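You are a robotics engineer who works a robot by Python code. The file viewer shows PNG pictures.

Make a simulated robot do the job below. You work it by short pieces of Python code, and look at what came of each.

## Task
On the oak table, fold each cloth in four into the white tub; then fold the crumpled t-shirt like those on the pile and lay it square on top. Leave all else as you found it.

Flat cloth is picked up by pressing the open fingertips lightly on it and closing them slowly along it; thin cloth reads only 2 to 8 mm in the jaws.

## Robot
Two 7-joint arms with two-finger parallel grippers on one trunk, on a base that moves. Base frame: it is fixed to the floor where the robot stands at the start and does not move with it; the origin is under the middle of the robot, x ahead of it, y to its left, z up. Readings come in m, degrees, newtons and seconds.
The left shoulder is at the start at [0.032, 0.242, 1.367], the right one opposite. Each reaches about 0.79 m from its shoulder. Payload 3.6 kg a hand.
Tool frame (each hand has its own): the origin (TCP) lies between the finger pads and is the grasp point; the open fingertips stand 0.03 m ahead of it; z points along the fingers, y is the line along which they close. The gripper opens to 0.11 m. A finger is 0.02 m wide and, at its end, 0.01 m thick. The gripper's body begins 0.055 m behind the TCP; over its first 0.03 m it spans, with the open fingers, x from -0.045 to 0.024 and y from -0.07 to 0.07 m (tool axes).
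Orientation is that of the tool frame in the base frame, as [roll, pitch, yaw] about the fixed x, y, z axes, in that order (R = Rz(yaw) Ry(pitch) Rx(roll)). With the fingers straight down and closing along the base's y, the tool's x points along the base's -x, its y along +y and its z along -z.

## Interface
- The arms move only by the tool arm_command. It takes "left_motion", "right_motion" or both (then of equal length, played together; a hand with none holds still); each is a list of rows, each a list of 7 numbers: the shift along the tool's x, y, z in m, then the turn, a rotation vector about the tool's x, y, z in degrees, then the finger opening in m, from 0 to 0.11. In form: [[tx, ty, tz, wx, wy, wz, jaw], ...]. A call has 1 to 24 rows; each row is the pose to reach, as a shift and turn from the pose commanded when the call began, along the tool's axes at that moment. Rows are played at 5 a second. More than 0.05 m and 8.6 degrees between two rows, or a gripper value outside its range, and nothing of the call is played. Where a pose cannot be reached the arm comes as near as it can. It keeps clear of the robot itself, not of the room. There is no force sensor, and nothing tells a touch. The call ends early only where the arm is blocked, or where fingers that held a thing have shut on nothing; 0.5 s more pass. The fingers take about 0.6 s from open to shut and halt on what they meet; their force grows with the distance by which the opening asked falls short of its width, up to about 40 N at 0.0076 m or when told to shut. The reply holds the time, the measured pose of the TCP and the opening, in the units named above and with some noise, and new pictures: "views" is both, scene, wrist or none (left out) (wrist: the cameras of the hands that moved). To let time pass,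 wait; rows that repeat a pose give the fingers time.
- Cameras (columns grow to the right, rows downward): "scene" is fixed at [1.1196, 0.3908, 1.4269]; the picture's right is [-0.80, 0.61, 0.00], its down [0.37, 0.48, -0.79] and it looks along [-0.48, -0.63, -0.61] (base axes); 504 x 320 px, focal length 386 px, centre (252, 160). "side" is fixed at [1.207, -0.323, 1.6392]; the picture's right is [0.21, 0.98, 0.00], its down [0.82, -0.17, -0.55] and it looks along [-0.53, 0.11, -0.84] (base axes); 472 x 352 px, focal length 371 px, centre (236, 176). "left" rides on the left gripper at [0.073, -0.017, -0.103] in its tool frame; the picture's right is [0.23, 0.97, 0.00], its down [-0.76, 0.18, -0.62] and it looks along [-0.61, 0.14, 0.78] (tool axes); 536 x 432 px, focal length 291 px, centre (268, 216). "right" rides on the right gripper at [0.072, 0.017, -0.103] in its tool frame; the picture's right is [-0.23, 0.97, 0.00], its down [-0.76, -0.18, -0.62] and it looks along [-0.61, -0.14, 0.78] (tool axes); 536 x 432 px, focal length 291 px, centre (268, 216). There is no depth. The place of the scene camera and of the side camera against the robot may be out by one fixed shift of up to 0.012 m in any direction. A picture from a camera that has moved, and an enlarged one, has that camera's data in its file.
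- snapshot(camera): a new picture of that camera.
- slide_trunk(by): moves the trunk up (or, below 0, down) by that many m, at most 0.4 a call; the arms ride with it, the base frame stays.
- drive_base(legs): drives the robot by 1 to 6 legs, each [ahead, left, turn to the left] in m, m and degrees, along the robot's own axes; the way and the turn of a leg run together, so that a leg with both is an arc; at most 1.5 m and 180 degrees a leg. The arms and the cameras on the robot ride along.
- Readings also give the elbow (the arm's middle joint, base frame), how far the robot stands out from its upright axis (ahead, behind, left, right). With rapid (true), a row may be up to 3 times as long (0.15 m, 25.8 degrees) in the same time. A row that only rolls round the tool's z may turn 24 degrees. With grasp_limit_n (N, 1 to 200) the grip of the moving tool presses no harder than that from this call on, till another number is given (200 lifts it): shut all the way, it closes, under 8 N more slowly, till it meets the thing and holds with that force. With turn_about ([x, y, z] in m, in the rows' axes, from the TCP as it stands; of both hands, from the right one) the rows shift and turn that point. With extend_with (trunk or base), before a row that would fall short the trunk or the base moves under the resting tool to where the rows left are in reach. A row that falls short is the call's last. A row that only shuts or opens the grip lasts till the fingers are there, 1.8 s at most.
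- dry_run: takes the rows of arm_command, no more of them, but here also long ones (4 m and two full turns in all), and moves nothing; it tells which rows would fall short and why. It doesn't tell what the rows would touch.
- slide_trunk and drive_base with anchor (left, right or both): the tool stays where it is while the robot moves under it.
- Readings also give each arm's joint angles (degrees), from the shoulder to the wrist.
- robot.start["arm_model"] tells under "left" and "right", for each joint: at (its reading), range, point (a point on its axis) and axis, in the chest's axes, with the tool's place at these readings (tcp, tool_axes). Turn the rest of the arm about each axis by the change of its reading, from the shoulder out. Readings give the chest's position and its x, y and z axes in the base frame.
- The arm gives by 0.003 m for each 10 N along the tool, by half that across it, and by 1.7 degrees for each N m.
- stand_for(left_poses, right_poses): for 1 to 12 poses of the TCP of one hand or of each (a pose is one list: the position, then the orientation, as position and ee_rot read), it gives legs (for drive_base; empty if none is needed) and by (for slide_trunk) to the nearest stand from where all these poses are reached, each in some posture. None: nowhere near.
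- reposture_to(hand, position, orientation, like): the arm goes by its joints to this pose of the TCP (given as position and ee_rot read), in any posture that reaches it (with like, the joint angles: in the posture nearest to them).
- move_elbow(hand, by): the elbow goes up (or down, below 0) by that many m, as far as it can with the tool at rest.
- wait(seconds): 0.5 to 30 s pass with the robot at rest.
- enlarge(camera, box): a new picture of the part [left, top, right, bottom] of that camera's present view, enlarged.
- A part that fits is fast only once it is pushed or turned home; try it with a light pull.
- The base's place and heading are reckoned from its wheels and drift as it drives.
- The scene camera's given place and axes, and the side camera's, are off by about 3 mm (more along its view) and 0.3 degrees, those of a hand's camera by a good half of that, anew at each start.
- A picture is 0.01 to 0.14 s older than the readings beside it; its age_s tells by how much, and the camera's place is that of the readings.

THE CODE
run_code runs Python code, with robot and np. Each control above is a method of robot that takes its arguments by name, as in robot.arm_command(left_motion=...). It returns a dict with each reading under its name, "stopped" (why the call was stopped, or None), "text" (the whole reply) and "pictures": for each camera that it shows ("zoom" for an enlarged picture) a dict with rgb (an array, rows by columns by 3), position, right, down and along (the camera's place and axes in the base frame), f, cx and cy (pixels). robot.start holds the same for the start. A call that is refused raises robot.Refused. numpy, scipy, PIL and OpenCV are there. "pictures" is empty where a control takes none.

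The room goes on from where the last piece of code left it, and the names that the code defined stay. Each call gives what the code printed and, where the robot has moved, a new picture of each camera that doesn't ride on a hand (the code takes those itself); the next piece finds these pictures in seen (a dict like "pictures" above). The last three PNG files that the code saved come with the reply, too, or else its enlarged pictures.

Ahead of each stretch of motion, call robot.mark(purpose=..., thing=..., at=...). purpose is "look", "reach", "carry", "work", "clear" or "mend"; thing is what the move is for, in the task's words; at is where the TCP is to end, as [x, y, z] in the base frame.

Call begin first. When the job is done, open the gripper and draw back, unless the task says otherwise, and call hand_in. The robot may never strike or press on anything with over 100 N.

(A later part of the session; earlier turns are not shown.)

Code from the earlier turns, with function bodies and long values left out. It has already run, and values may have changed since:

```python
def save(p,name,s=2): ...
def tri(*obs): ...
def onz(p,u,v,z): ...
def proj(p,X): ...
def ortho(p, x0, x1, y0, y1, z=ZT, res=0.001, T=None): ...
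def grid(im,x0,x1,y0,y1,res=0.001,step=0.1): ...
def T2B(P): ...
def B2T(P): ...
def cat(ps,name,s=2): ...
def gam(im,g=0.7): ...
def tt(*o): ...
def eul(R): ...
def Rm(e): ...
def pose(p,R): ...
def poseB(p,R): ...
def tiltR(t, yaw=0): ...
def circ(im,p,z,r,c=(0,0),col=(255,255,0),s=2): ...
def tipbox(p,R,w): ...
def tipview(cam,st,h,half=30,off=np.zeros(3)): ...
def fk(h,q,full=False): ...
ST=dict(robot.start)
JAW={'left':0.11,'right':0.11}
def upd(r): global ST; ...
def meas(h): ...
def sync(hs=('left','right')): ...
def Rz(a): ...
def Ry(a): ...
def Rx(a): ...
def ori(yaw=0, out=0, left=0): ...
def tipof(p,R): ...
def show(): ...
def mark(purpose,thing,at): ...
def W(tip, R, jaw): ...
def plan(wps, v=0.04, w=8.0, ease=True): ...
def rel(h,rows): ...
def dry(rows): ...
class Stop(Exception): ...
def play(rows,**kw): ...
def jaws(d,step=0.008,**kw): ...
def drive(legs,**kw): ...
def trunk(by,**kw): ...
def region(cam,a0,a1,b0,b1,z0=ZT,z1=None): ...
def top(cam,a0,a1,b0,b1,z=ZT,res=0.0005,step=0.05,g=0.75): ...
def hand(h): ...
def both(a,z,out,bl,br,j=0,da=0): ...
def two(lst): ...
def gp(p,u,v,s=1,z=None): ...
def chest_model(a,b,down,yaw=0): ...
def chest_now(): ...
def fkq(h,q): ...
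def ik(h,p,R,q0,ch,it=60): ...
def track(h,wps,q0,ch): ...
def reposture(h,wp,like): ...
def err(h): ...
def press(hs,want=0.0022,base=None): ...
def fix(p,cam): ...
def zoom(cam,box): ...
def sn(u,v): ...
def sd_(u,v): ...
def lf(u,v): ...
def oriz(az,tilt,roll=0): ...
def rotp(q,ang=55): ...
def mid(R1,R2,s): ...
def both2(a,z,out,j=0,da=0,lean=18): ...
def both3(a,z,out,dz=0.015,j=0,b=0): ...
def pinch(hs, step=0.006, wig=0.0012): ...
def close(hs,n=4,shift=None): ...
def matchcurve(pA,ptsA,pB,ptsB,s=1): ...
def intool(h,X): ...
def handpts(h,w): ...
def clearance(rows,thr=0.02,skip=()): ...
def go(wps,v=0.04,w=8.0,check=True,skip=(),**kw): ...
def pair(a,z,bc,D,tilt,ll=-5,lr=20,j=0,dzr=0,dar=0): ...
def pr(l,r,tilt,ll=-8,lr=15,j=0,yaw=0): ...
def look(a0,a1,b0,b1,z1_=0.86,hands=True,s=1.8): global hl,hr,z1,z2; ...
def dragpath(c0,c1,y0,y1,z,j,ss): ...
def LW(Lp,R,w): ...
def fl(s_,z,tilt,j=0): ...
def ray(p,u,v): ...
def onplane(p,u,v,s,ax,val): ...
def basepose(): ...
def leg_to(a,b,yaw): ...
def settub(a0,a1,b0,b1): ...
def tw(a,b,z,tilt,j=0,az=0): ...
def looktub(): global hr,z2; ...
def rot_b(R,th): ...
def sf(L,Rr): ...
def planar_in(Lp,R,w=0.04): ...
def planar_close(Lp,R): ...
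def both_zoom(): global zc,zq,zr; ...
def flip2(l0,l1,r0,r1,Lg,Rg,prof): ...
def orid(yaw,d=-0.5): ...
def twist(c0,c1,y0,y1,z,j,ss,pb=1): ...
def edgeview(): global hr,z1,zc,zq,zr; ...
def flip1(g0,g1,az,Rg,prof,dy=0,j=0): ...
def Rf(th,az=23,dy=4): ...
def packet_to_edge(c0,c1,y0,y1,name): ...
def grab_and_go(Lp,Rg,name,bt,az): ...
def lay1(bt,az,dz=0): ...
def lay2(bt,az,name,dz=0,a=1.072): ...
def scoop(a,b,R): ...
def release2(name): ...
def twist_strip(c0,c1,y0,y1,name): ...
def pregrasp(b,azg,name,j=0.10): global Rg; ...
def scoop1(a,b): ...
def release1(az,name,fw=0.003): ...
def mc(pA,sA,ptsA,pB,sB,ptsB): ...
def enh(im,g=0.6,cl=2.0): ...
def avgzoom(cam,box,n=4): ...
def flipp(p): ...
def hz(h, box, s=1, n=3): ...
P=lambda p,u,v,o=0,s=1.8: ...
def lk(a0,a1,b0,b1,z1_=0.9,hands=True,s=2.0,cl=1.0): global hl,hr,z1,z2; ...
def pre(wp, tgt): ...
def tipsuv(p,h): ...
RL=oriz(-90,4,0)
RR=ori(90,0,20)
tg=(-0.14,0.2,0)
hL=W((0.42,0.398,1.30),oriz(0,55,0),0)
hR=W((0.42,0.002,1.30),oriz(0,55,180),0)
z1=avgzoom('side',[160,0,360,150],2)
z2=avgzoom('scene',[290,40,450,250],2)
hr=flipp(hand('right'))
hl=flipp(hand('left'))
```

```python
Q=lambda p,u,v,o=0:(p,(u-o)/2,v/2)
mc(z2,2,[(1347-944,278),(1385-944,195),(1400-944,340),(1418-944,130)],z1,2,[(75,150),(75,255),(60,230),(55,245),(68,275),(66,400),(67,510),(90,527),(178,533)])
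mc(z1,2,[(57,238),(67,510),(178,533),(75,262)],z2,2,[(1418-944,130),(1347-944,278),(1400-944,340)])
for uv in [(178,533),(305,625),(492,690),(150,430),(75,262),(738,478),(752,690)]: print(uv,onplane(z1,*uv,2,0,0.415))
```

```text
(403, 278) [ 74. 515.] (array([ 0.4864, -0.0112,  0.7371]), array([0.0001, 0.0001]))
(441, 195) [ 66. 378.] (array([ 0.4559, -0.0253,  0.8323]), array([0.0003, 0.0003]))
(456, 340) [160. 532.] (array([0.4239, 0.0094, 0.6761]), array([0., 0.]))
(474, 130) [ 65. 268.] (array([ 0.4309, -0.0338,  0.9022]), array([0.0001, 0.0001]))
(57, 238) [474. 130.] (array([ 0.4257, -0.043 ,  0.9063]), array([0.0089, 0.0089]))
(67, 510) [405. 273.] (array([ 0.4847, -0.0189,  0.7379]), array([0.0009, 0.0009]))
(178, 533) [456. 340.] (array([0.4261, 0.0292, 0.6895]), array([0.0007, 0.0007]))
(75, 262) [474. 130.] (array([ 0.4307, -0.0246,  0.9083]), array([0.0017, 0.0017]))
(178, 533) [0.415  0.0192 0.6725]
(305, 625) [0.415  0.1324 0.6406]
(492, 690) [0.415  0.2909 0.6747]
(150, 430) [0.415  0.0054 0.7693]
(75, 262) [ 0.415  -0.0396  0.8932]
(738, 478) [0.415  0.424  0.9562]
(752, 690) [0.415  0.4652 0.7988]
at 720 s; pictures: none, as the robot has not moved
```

```python
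mark('work','t-shirt: draw it flat onto the table',(1.14,0.2,0.86))
go({'left':[W((0.44,0.401,0.95),oriz(0,38,0),0)],'right':[W((0.44,0.005,0.95),oriz(0,38,180),0)]},v=0.04)
drive([leg_to(0.345,0.2,0)]);JAW['left']=JAW['right']=0.0;show()
z1=region('side',0.5,0.7,-0.1,0.5,0.6,0.85);z2=region('scene',0.5,0.7,-0.1,0.5,0.6,0.85)
cat([enh(z1['rgb'],0.55,1),enh(z2['rgb'],0.6,1)],'a.png',2.0)
hr=flipp(hand('right'));hl=flipp(hand('left'))
cat([gam(hl['rgb'],0.7),gam(hr['rgb'],0.6)],'b.png',1.8)
```

```text
left tip [0.9339 0.3958 0.9493] err mm [0. 0. 0.] z [ 0.61  0.   -0.79] w 0.0036 q [104.  49. -89. 119.  84. -94. 101.] elb [0.67 0.66 1.12]
right tip [ 0.9347 -0.0002  0.9493] err mm [0. 0. 0.] z [ 0.62 -0.   -0.79] w 0.0033 q [  78.   44.  -58.  120.   84. -116.  -80.] elb [ 0.68 -0.24  1.03]
base [0.3487 0.1945] -0.10000000000000142 chest [0.4284 0.1963 1.1153] pitch 12.7 trunk [-0.229, 0.535] t 729.8
at 731 s; pictures: scene, side, a.png, b.png
```

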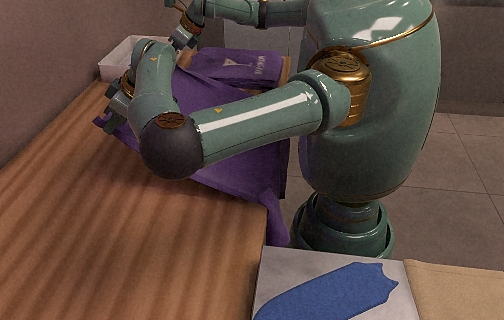

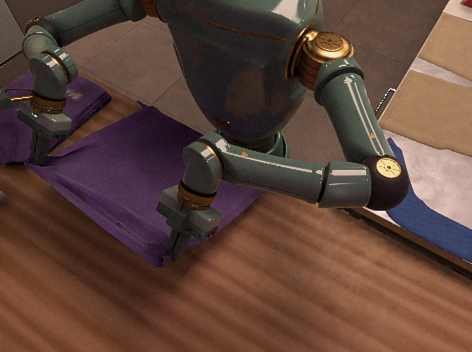

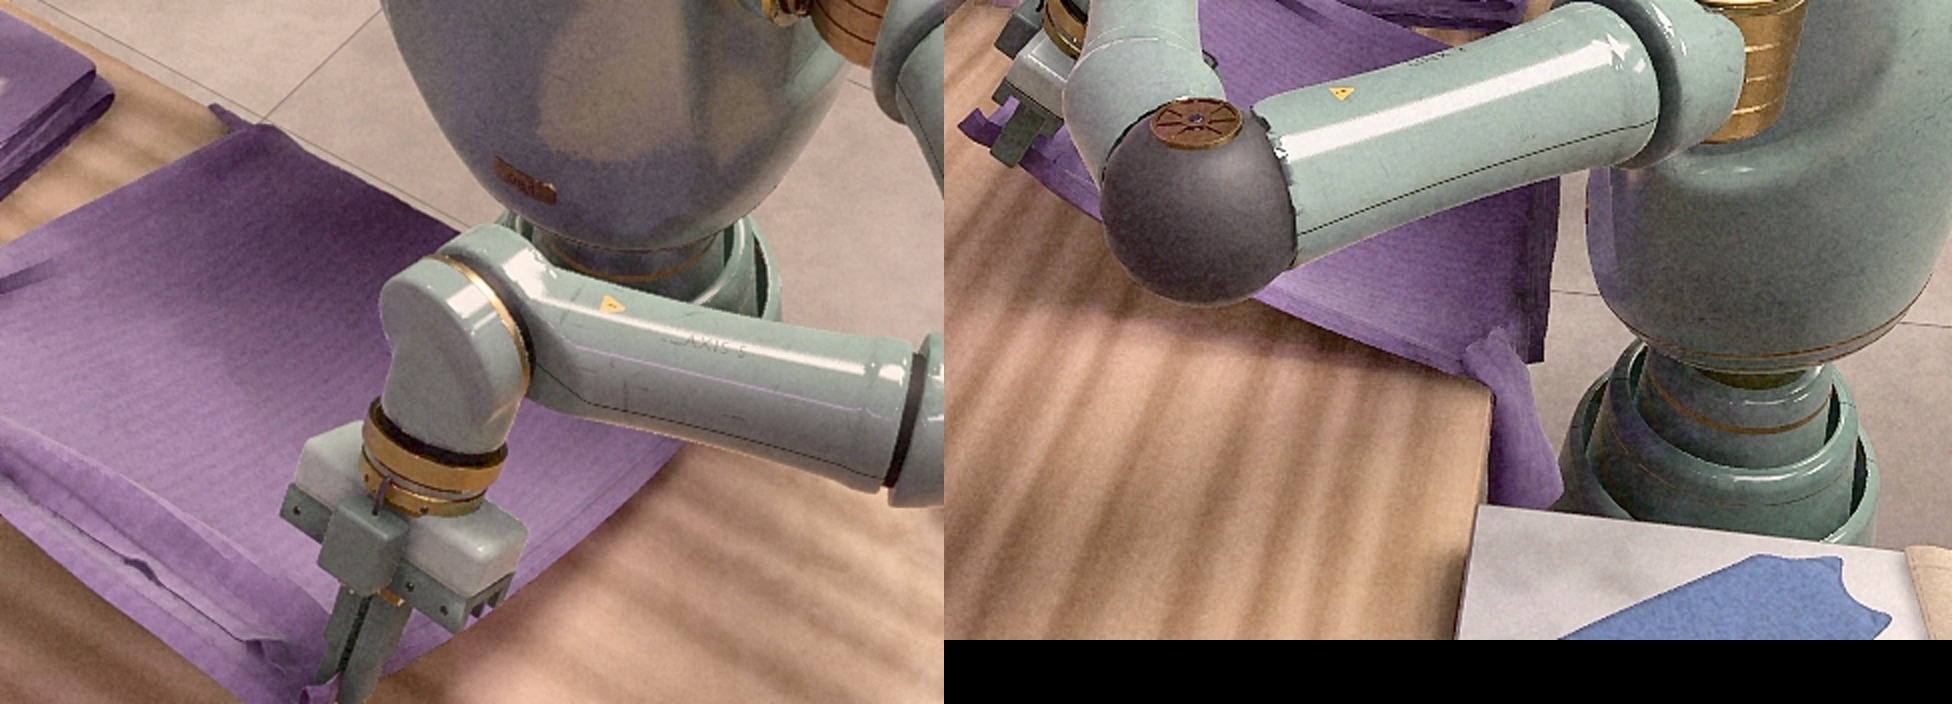

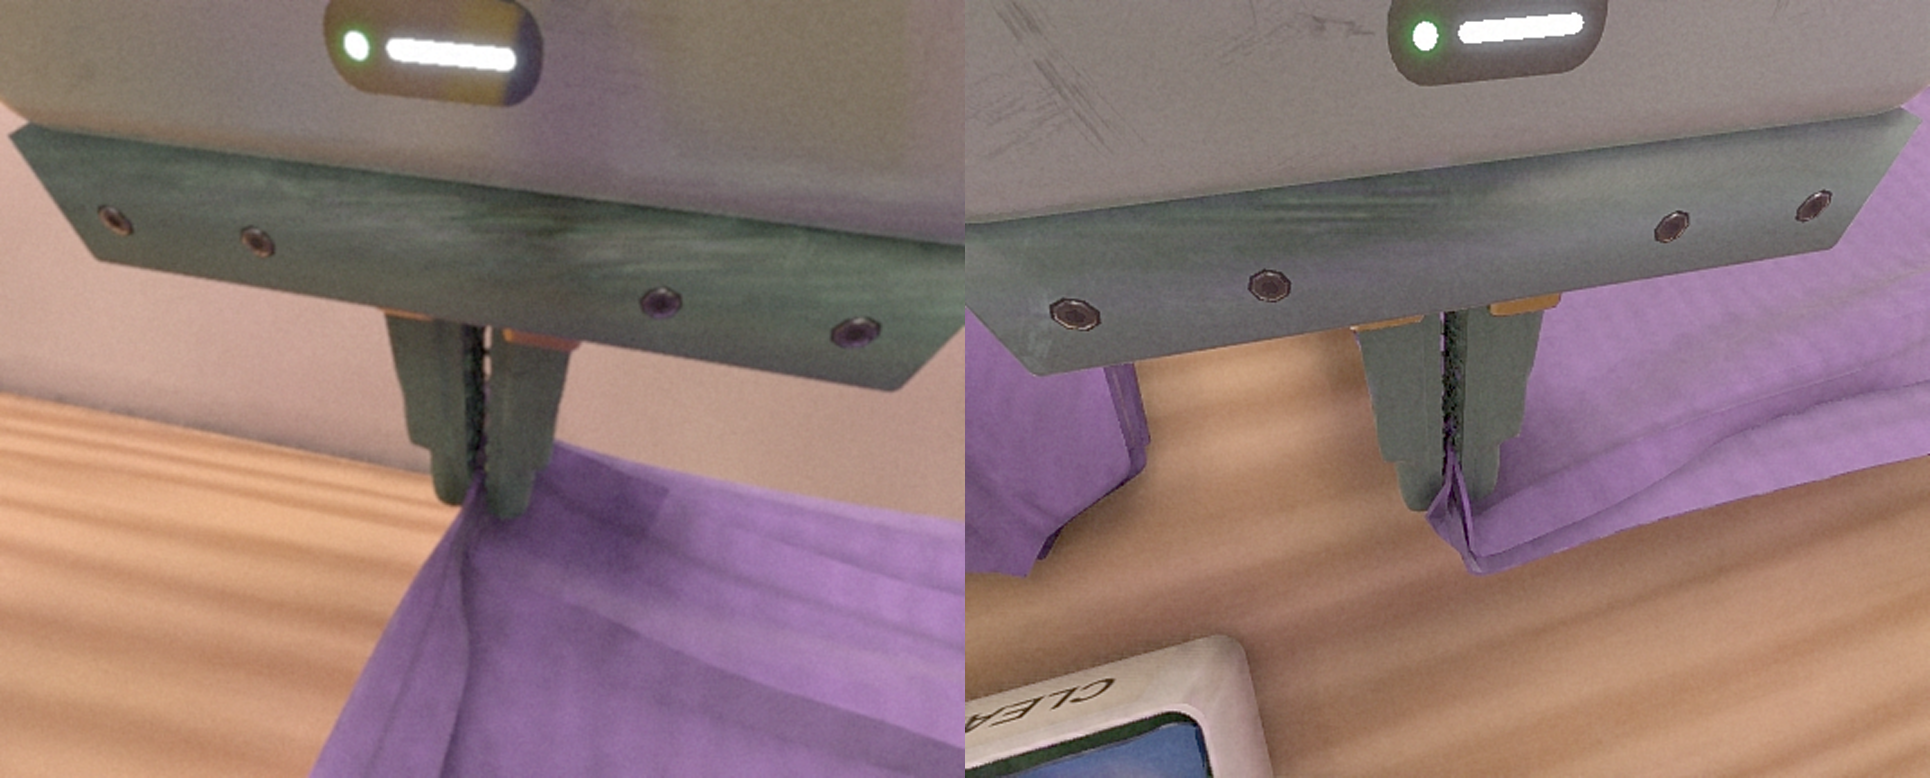

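```python
wl=[W((1.05,0.404,0.885),oriz(0,42,0),0),W((1.175,0.405,0.825),oriz(0,46,0),0)]
wr=[W((1.05,0.008,0.885),oriz(0,42,180),0),W((1.175,0.009,0.825),oriz(0,46,180),0)]
go({'left':wl,'right':wr},v=0.022);show()
def tops(a0=0.5,a1=1.25,b0=-0.17,b1=0.62,z=0.805,s=1.15):
    cat([enh(top('side',a0,a1,b0,b1,z=z,res=0.001,step=0.1,g=1),0.55,1.0),enh(top('scene',a0,a1,b0,b1,z=z,res=0.001,step=0.1,g=1),0.6,1.0)],'c.png',s)
lk(0.5,1.2,-0.14,0.6,0.85);tops()
```

```text
left tip [1.1747 0.4051 0.8259] err mm [-0.3  0.2  0.9] z [ 0.72 -0.   -0.69] w 0.0036 q [ 88.  15. -86.  38.  66. -45.  50.] elb [0.75 0.49 1.04]
right tip [1.175  0.0088 0.8254] err mm [ 0.  -0.1  0.4] z [ 0.72 -0.   -0.69] w 0.0033 q [  81.   11.  -63.   38.   50.  -53. -133.] elb [ 0.74 -0.08  1.01]
base [0.3486 0.1945] -0.10000000000000142 chest [0.428  0.1962 1.1149] pitch 12.7 trunk [-0.229, 0.535] t 734.2
at 735 s; pictures: scene, side, a.png, b.png, c.png
```

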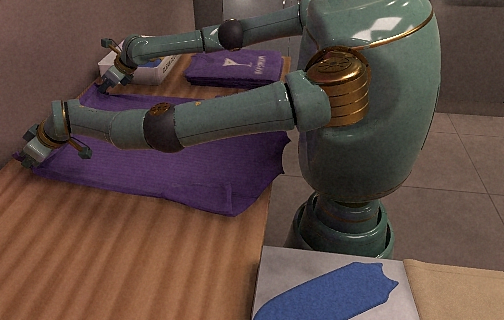

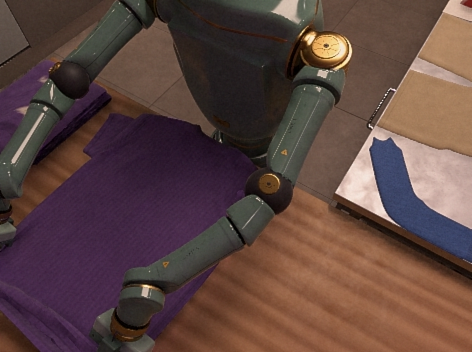

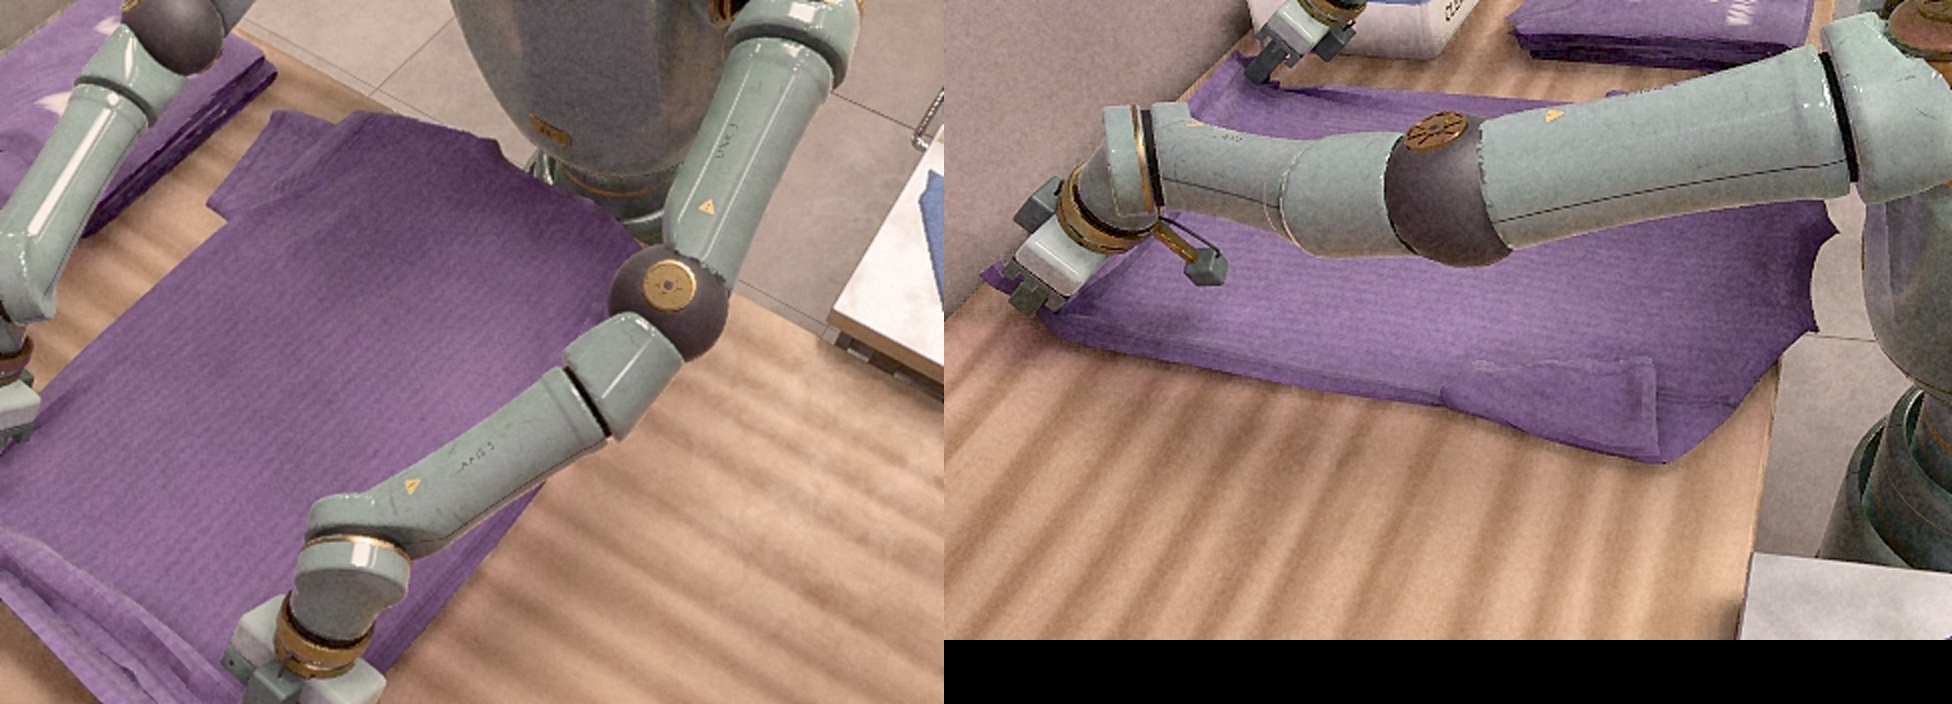

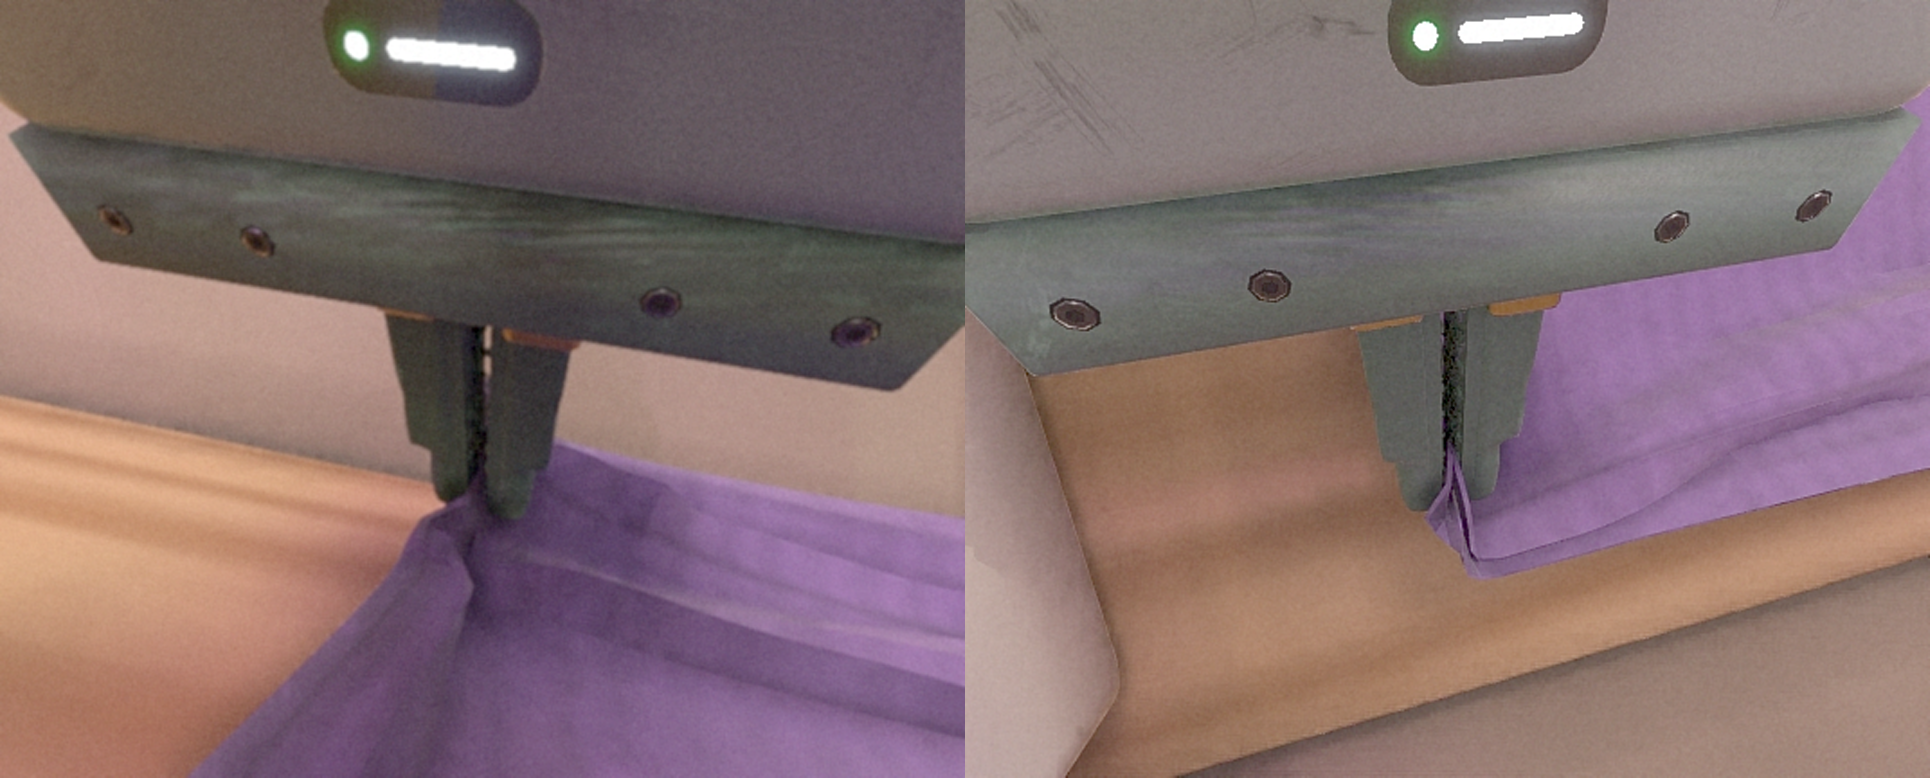

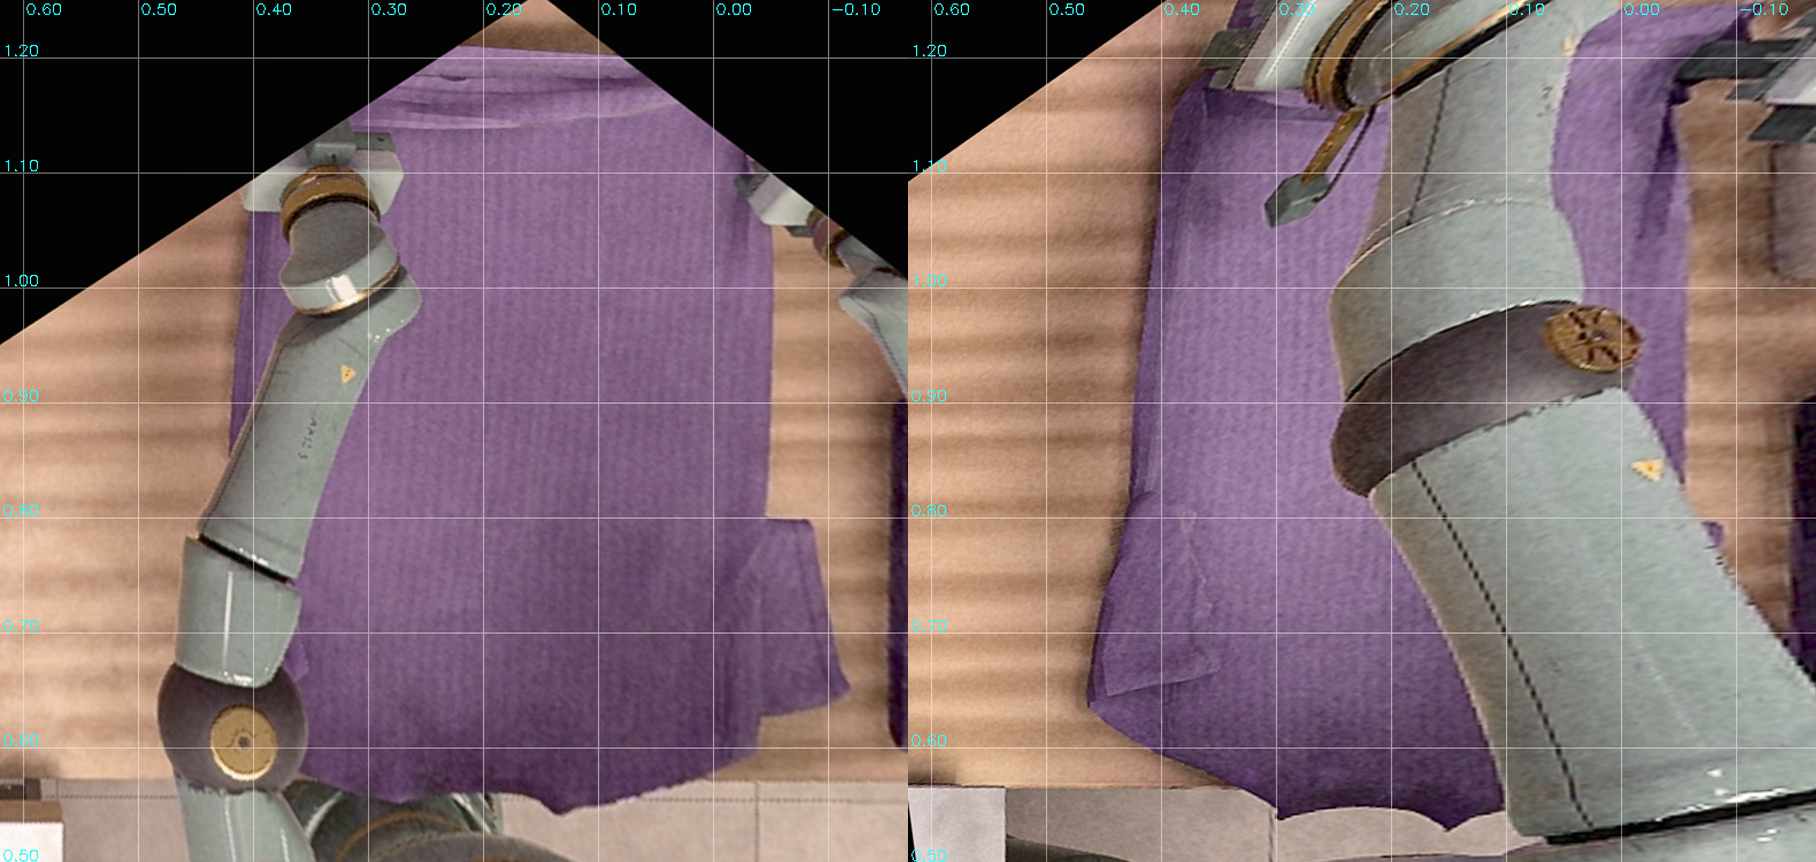

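```python
mark('clear','t-shirt: hem corners',(1.12,0.2,0.93))
wl=[W((1.18,0.406,0.814),oriz(0,46,0),0),W((1.18,0.422,0.814),oriz(0,46,0),0.036),W((1.165,0.425,0.85),oriz(0,45,0),0.05)]
wr=[W((1.18,0.008,0.814),oriz(0,46,180),0),W((1.18,-0.008,0.814),oriz(0,46,180),0.036),W((1.165,-0.005,0.85),oriz(0,45,180),0.05)]
go({'left':wl,'right':wr},v=[0.012,0.008,0.02])
def chest_at(tg):
    ch=chest_now();a0,b0,y0=basepose();Rr_=Rz(tg[2]-y0)
    return (Rr_@(ch[0]-np.array([a0,b0,0]))+np.array([tg[0],tg[1],0]),Rr_@ch[1])
for tg in [(0.35,0.2,35),(0.35,0.2,45)]:
    c2=chest_at(tg);print(tg)
    track('right',[W((1.17,0.40,0.805),oriz(0,30,180),0.05),W((1.17,0.35,0.86),oriz(0,30,180),0),W((1.17,0.29,0.82),oriz(0,30,180),0)],np.array(ST['right_joint angles']),c2)
    track('right',[W((1.17,0.40,0.805),oriz(0,30,0),0.05),W((1.17,0.29,0.82),oriz(0,30,0),0)],np.array([80,10,-70,60,80,-80,60]),c2)
    track('left',[W((0.66,0.44,0.80),oriz(0,0,0),0.05),W((0.66,0.35,0.90),Rx(-10)@oriz(0,0,0),0),W((0.66,0.26,0.83),Rx(-15)@oriz(0,0,0),0)],np.array([90,30,-80,100,100,-90,60]),c2)
lk(1.05,1.24,-0.08,0.46,0.85)
```

```text
(0.35, 0.2, 35)
   [1.17  0.4   0.805] [  90.    3.  -57.    6.   54.  -67. -116.] err 0.005 elb [0.83 0.23 1.04]
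   [1.17 0.35 0.86] [  96.    5.  -54.    2.   57.  -73. -123.] err 0.025 elb [0.83 0.24 1.09]
   [1.17 0.29 0.82] [  92.   11.  -54.    2.   59.  -69. -129.] err 0.044 elb [0.84 0.21 1.07]
   [1.17  0.4   0.805] [ 89.   8. -70.  16.  65. -71.  70.] err 0.005 elb [0.82 0.25 1.06]
   [1.17 0.29 0.82] [ 81.  37. -67.  59.  70. -86.  84.] err 0.000 elb [0.87 0.07 1.02]
   [0.66 0.44 0.8 ] [  92.   17.  -96.  113.  109. -103.   94.] err 0.000 elb [0.5  0.68 1.05]
   [0.66 0.35 0.9 ] [ 100.    8.  -87.  114.  124. -101.  102.] err 0.000 elb [0.54 0.65 1.1 ]
   [0.66 0.26 0.83] [ 88.  -4. -92. 108. 108. -94. 104.] err 0.000 elb [0.56 0.59 1.03]
(0.35, 0.2, 45)
   [1.17  0.4   0.805] [ 76.  32. -52.  50.  60. -89. -96.] err 0.000 elb [0.87 0.18 1.  ]
   [1.17 0.35 0.86] [  74.   43.  -48.   66.   68. -101.  -92.] err 0.000 elb [0.89 0.12 1.01]
   [1.17 0.29 0.82] [ 65.  52. -47.  73.  68. -94. -93.] err 0.000 elb [0.88 0.06 1.  ]
   [1.17  0.4   0.805] [ 82.  35. -69.  50.  69. -84.  87.] err 0.000 elb [0.88 0.17 1.03]
   [1.17 0.29 0.82] [ 76.  56. -67.  73.  74. -86.  90.] err 0.000 elb [0.89 0.06 1.03]
   [0.66 0.44 0.8 ] [  91.    4.  -96.  102.  110. -104.   86.] err 0.000 elb [0.47 0.65 1.05]
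   [0.66 0.35 0.9 ] [ 100.   -4.  -87.  104.  125. -103.   94.] err 0.000 elb [0.5  0.63 1.1 ]
   [0.66 0.26 0.83] [ 88. -14. -92.  98. 110. -95.  95.] err 0.000 elb [0.52 0.57 1.03]
at 737 s; pictures: scene, side, a.png, b.png
```

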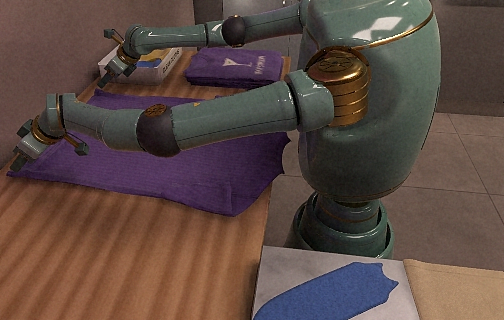

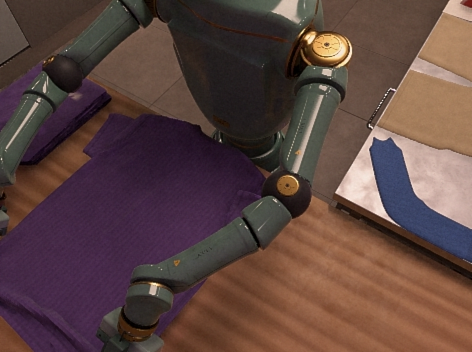

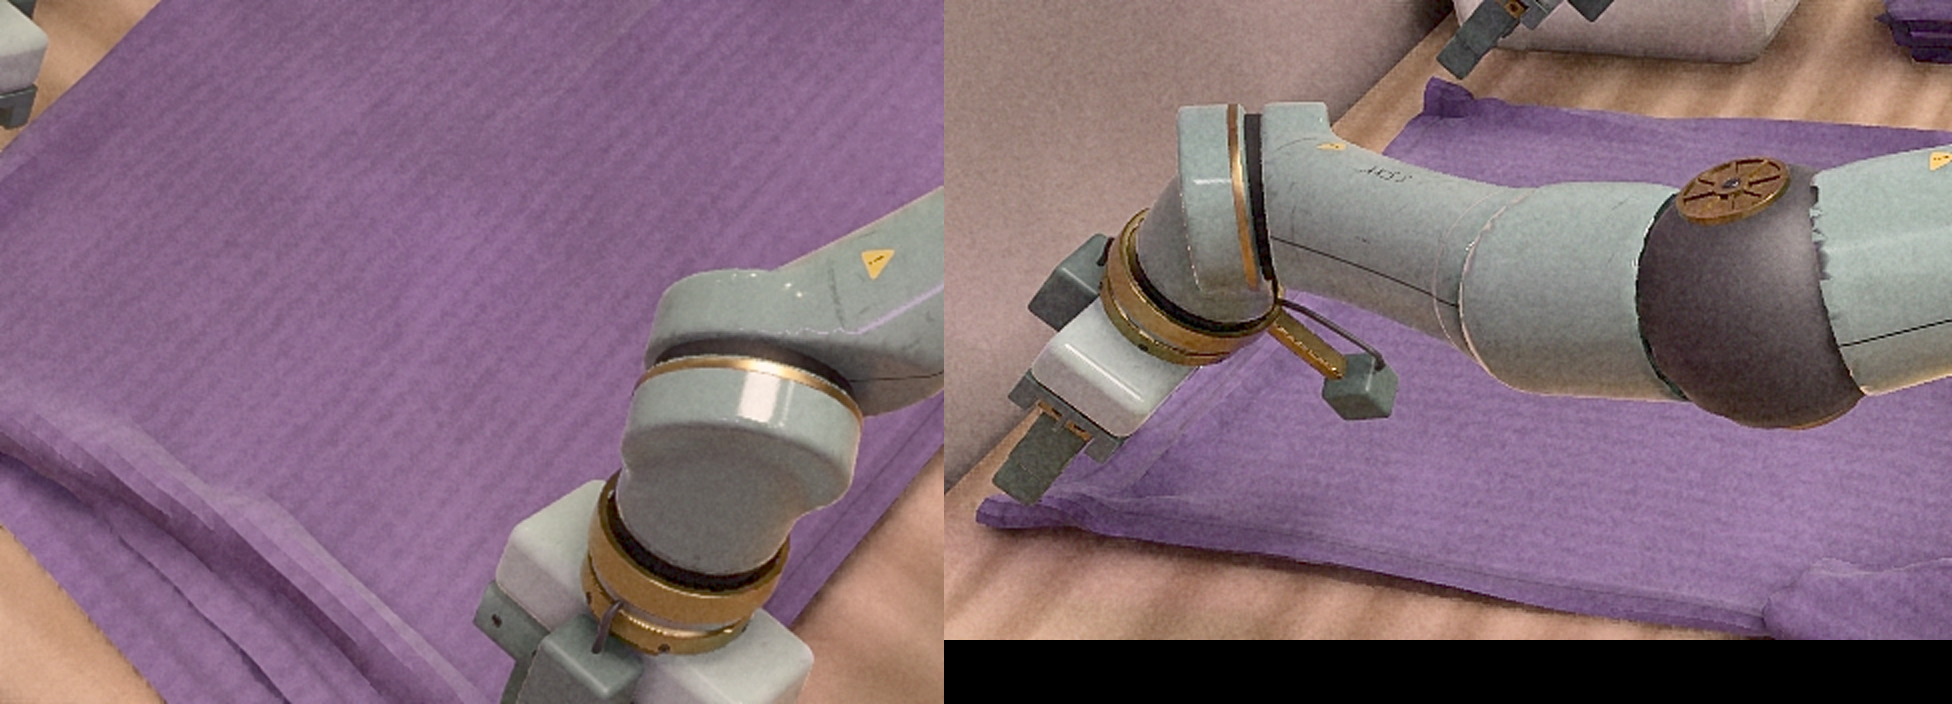

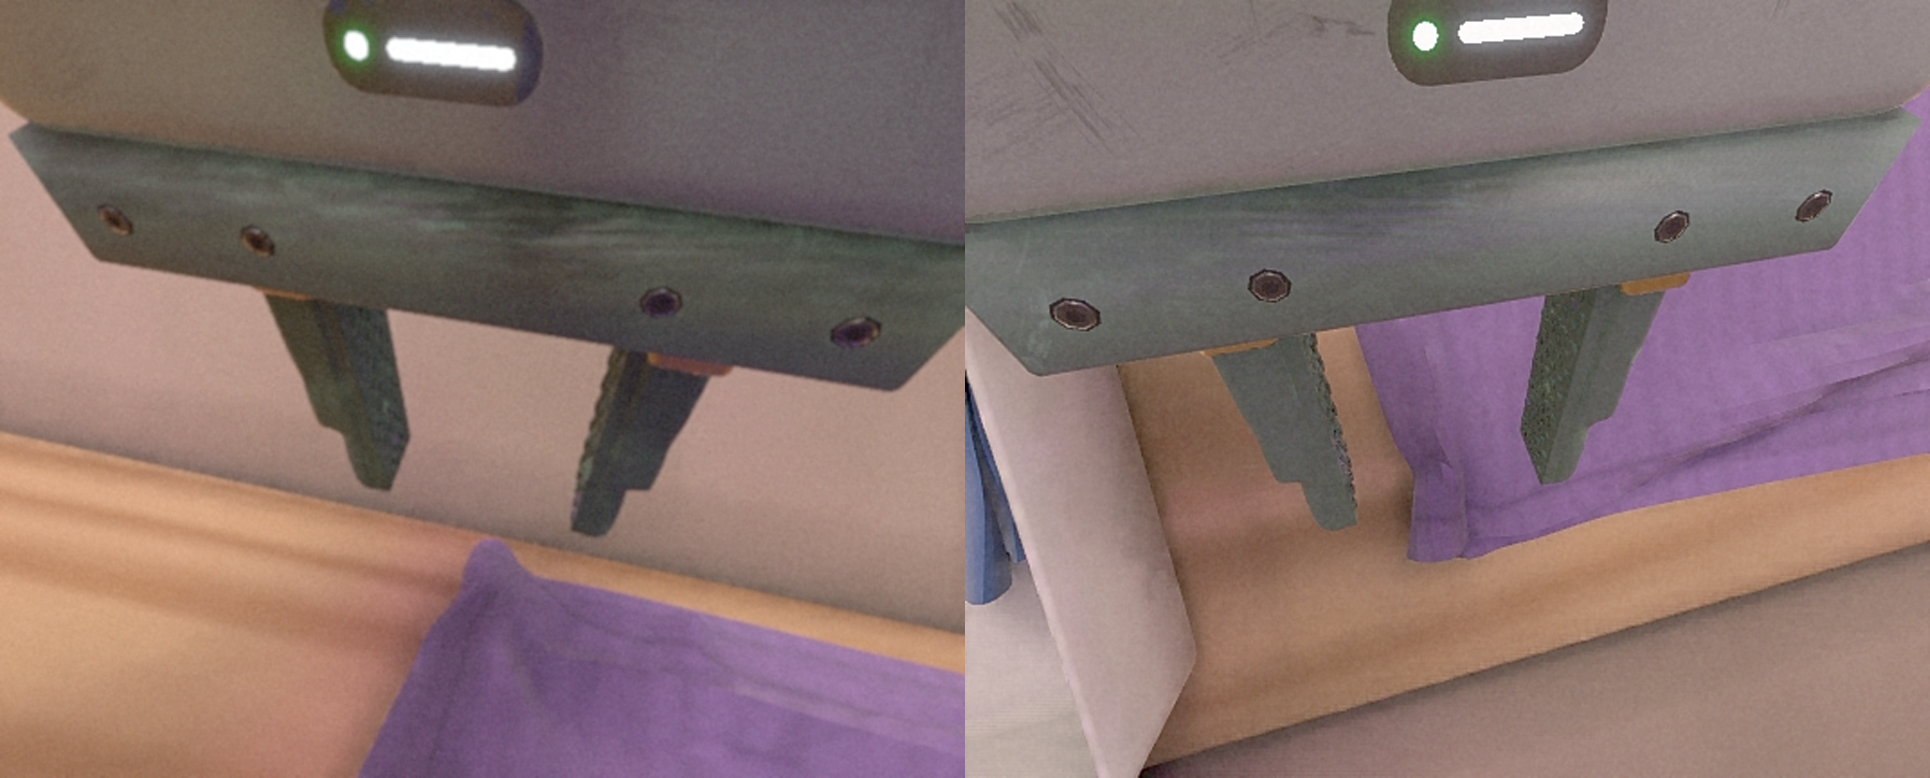

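```python
def drypre(wps,tg,v=0.05):
    rows=plan({h:[pre(w,tg) for w in wps[h]] for h in wps},v,8.5);return dry(rows)
tg=(0.35,0.2,42)
for roll in (0,180):
    RL=oriz(0,0,roll)
    wl=[W((0.75,0.50,0.95),oriz(0,10,roll/2*-1),0.05),W((0.66,0.44,0.90),RL,0.05),W((0.66,0.44,0.80),RL,0.05),W((0.66,0.35,0.90),Rx(-10)@RL,0),W((0.66,0.26,0.83),Rx(-15)@RL,0)]
    wr=[W((1.15,0.38,0.92),oriz(0,35,180),0.05),W((1.15,0.40,0.90),oriz(0,32,180),0.05),W((1.17,0.40,0.805),oriz(0,32,180),0.05),W((1.17,0.35,0.86),oriz(0,32,180),0),W((1.17,0.29,0.82),oriz(0,32,180),0)]
    print(roll,drypre({'left':wl,'right':wr},tg))
print(tipof(*pre(wl[1],tg)[:2]),tipof(*pre(wr[1],tg)[:2]))
```

```text
0 every row is in reach
180 left hand would fall short: row 16, 17, 18, 19, 20, 21, 22, 23, 24 (row 16: joint 2, 7 at its end (1 is at the shoulder); short by 0.006 m and 138.0 degrees; another posture of the arm reaches the last pose; with extend_with the robot looks for a place from which the rows are in reach)
[0.7395 0.1647 0.9   ] [ 1.0763 -0.1935  0.9   ]
at 737 s; pictures: scene, side
```

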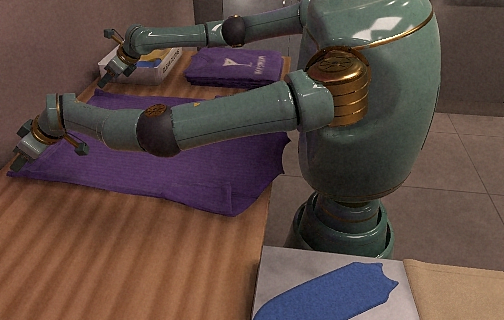

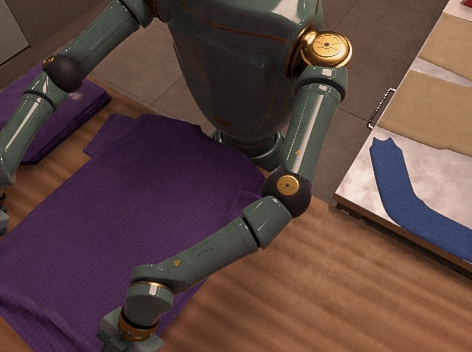

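```python
hL=W((0.665,0.44,0.92),oriz(0,0,0),0.05);hR=W((1.13,0.40,0.92),oriz(0,30,180),0.05)
mark('reach','t-shirt: left side',(1.13,0.40,0.93))
go({'left':[W((1.08,0.39,0.91),oriz(-5,38,0),0.05),pre(hL,tg)],'right':[W((1.14,-0.04,0.915),oriz(-8,40,180),0.05),pre(hR,tg)]},v=0.04)
drive([leg_to(*tg)]);JAW['left']=JAW['right']=0.05;show()
lk(0.55,1.24,0.25,0.5,0.85)
cat([enh(top(hl,0.56,0.86,0.28,0.52,z=0.808,res=0.0005,step=0.05,g=1),0.7,1),enh(top(hr,1.0,1.25,0.26,0.5,z=0.806,res=0.0005,step=0.05,g=1),0.6,1)],'c.png',1.5)
```

```text
left tip [0.6642 0.4441 0.9195] err mm [0. 0. 0.] z [-0.  0. -1.] w 0.0495 q [ 113.    7.  -95.  106.  130. -101.   87.] elb [0.48 0.66 1.17]
right tip [1.1284 0.4102 0.9203] err mm [0. 0. 0.] z [ 0.5   0.   -0.86] w 0.0505 q [  83.   33.  -51.   66.   73. -115.  -81.] elb [0.88 0.16 1.04]
base [0.3475 0.2009] 43.1 chest [0.4082 0.2555 1.1162] pitch 12.6 trunk [-0.229, 0.534] t 746.6
at 747 s; pictures: scene, side, a.png, b.png, c.png
```

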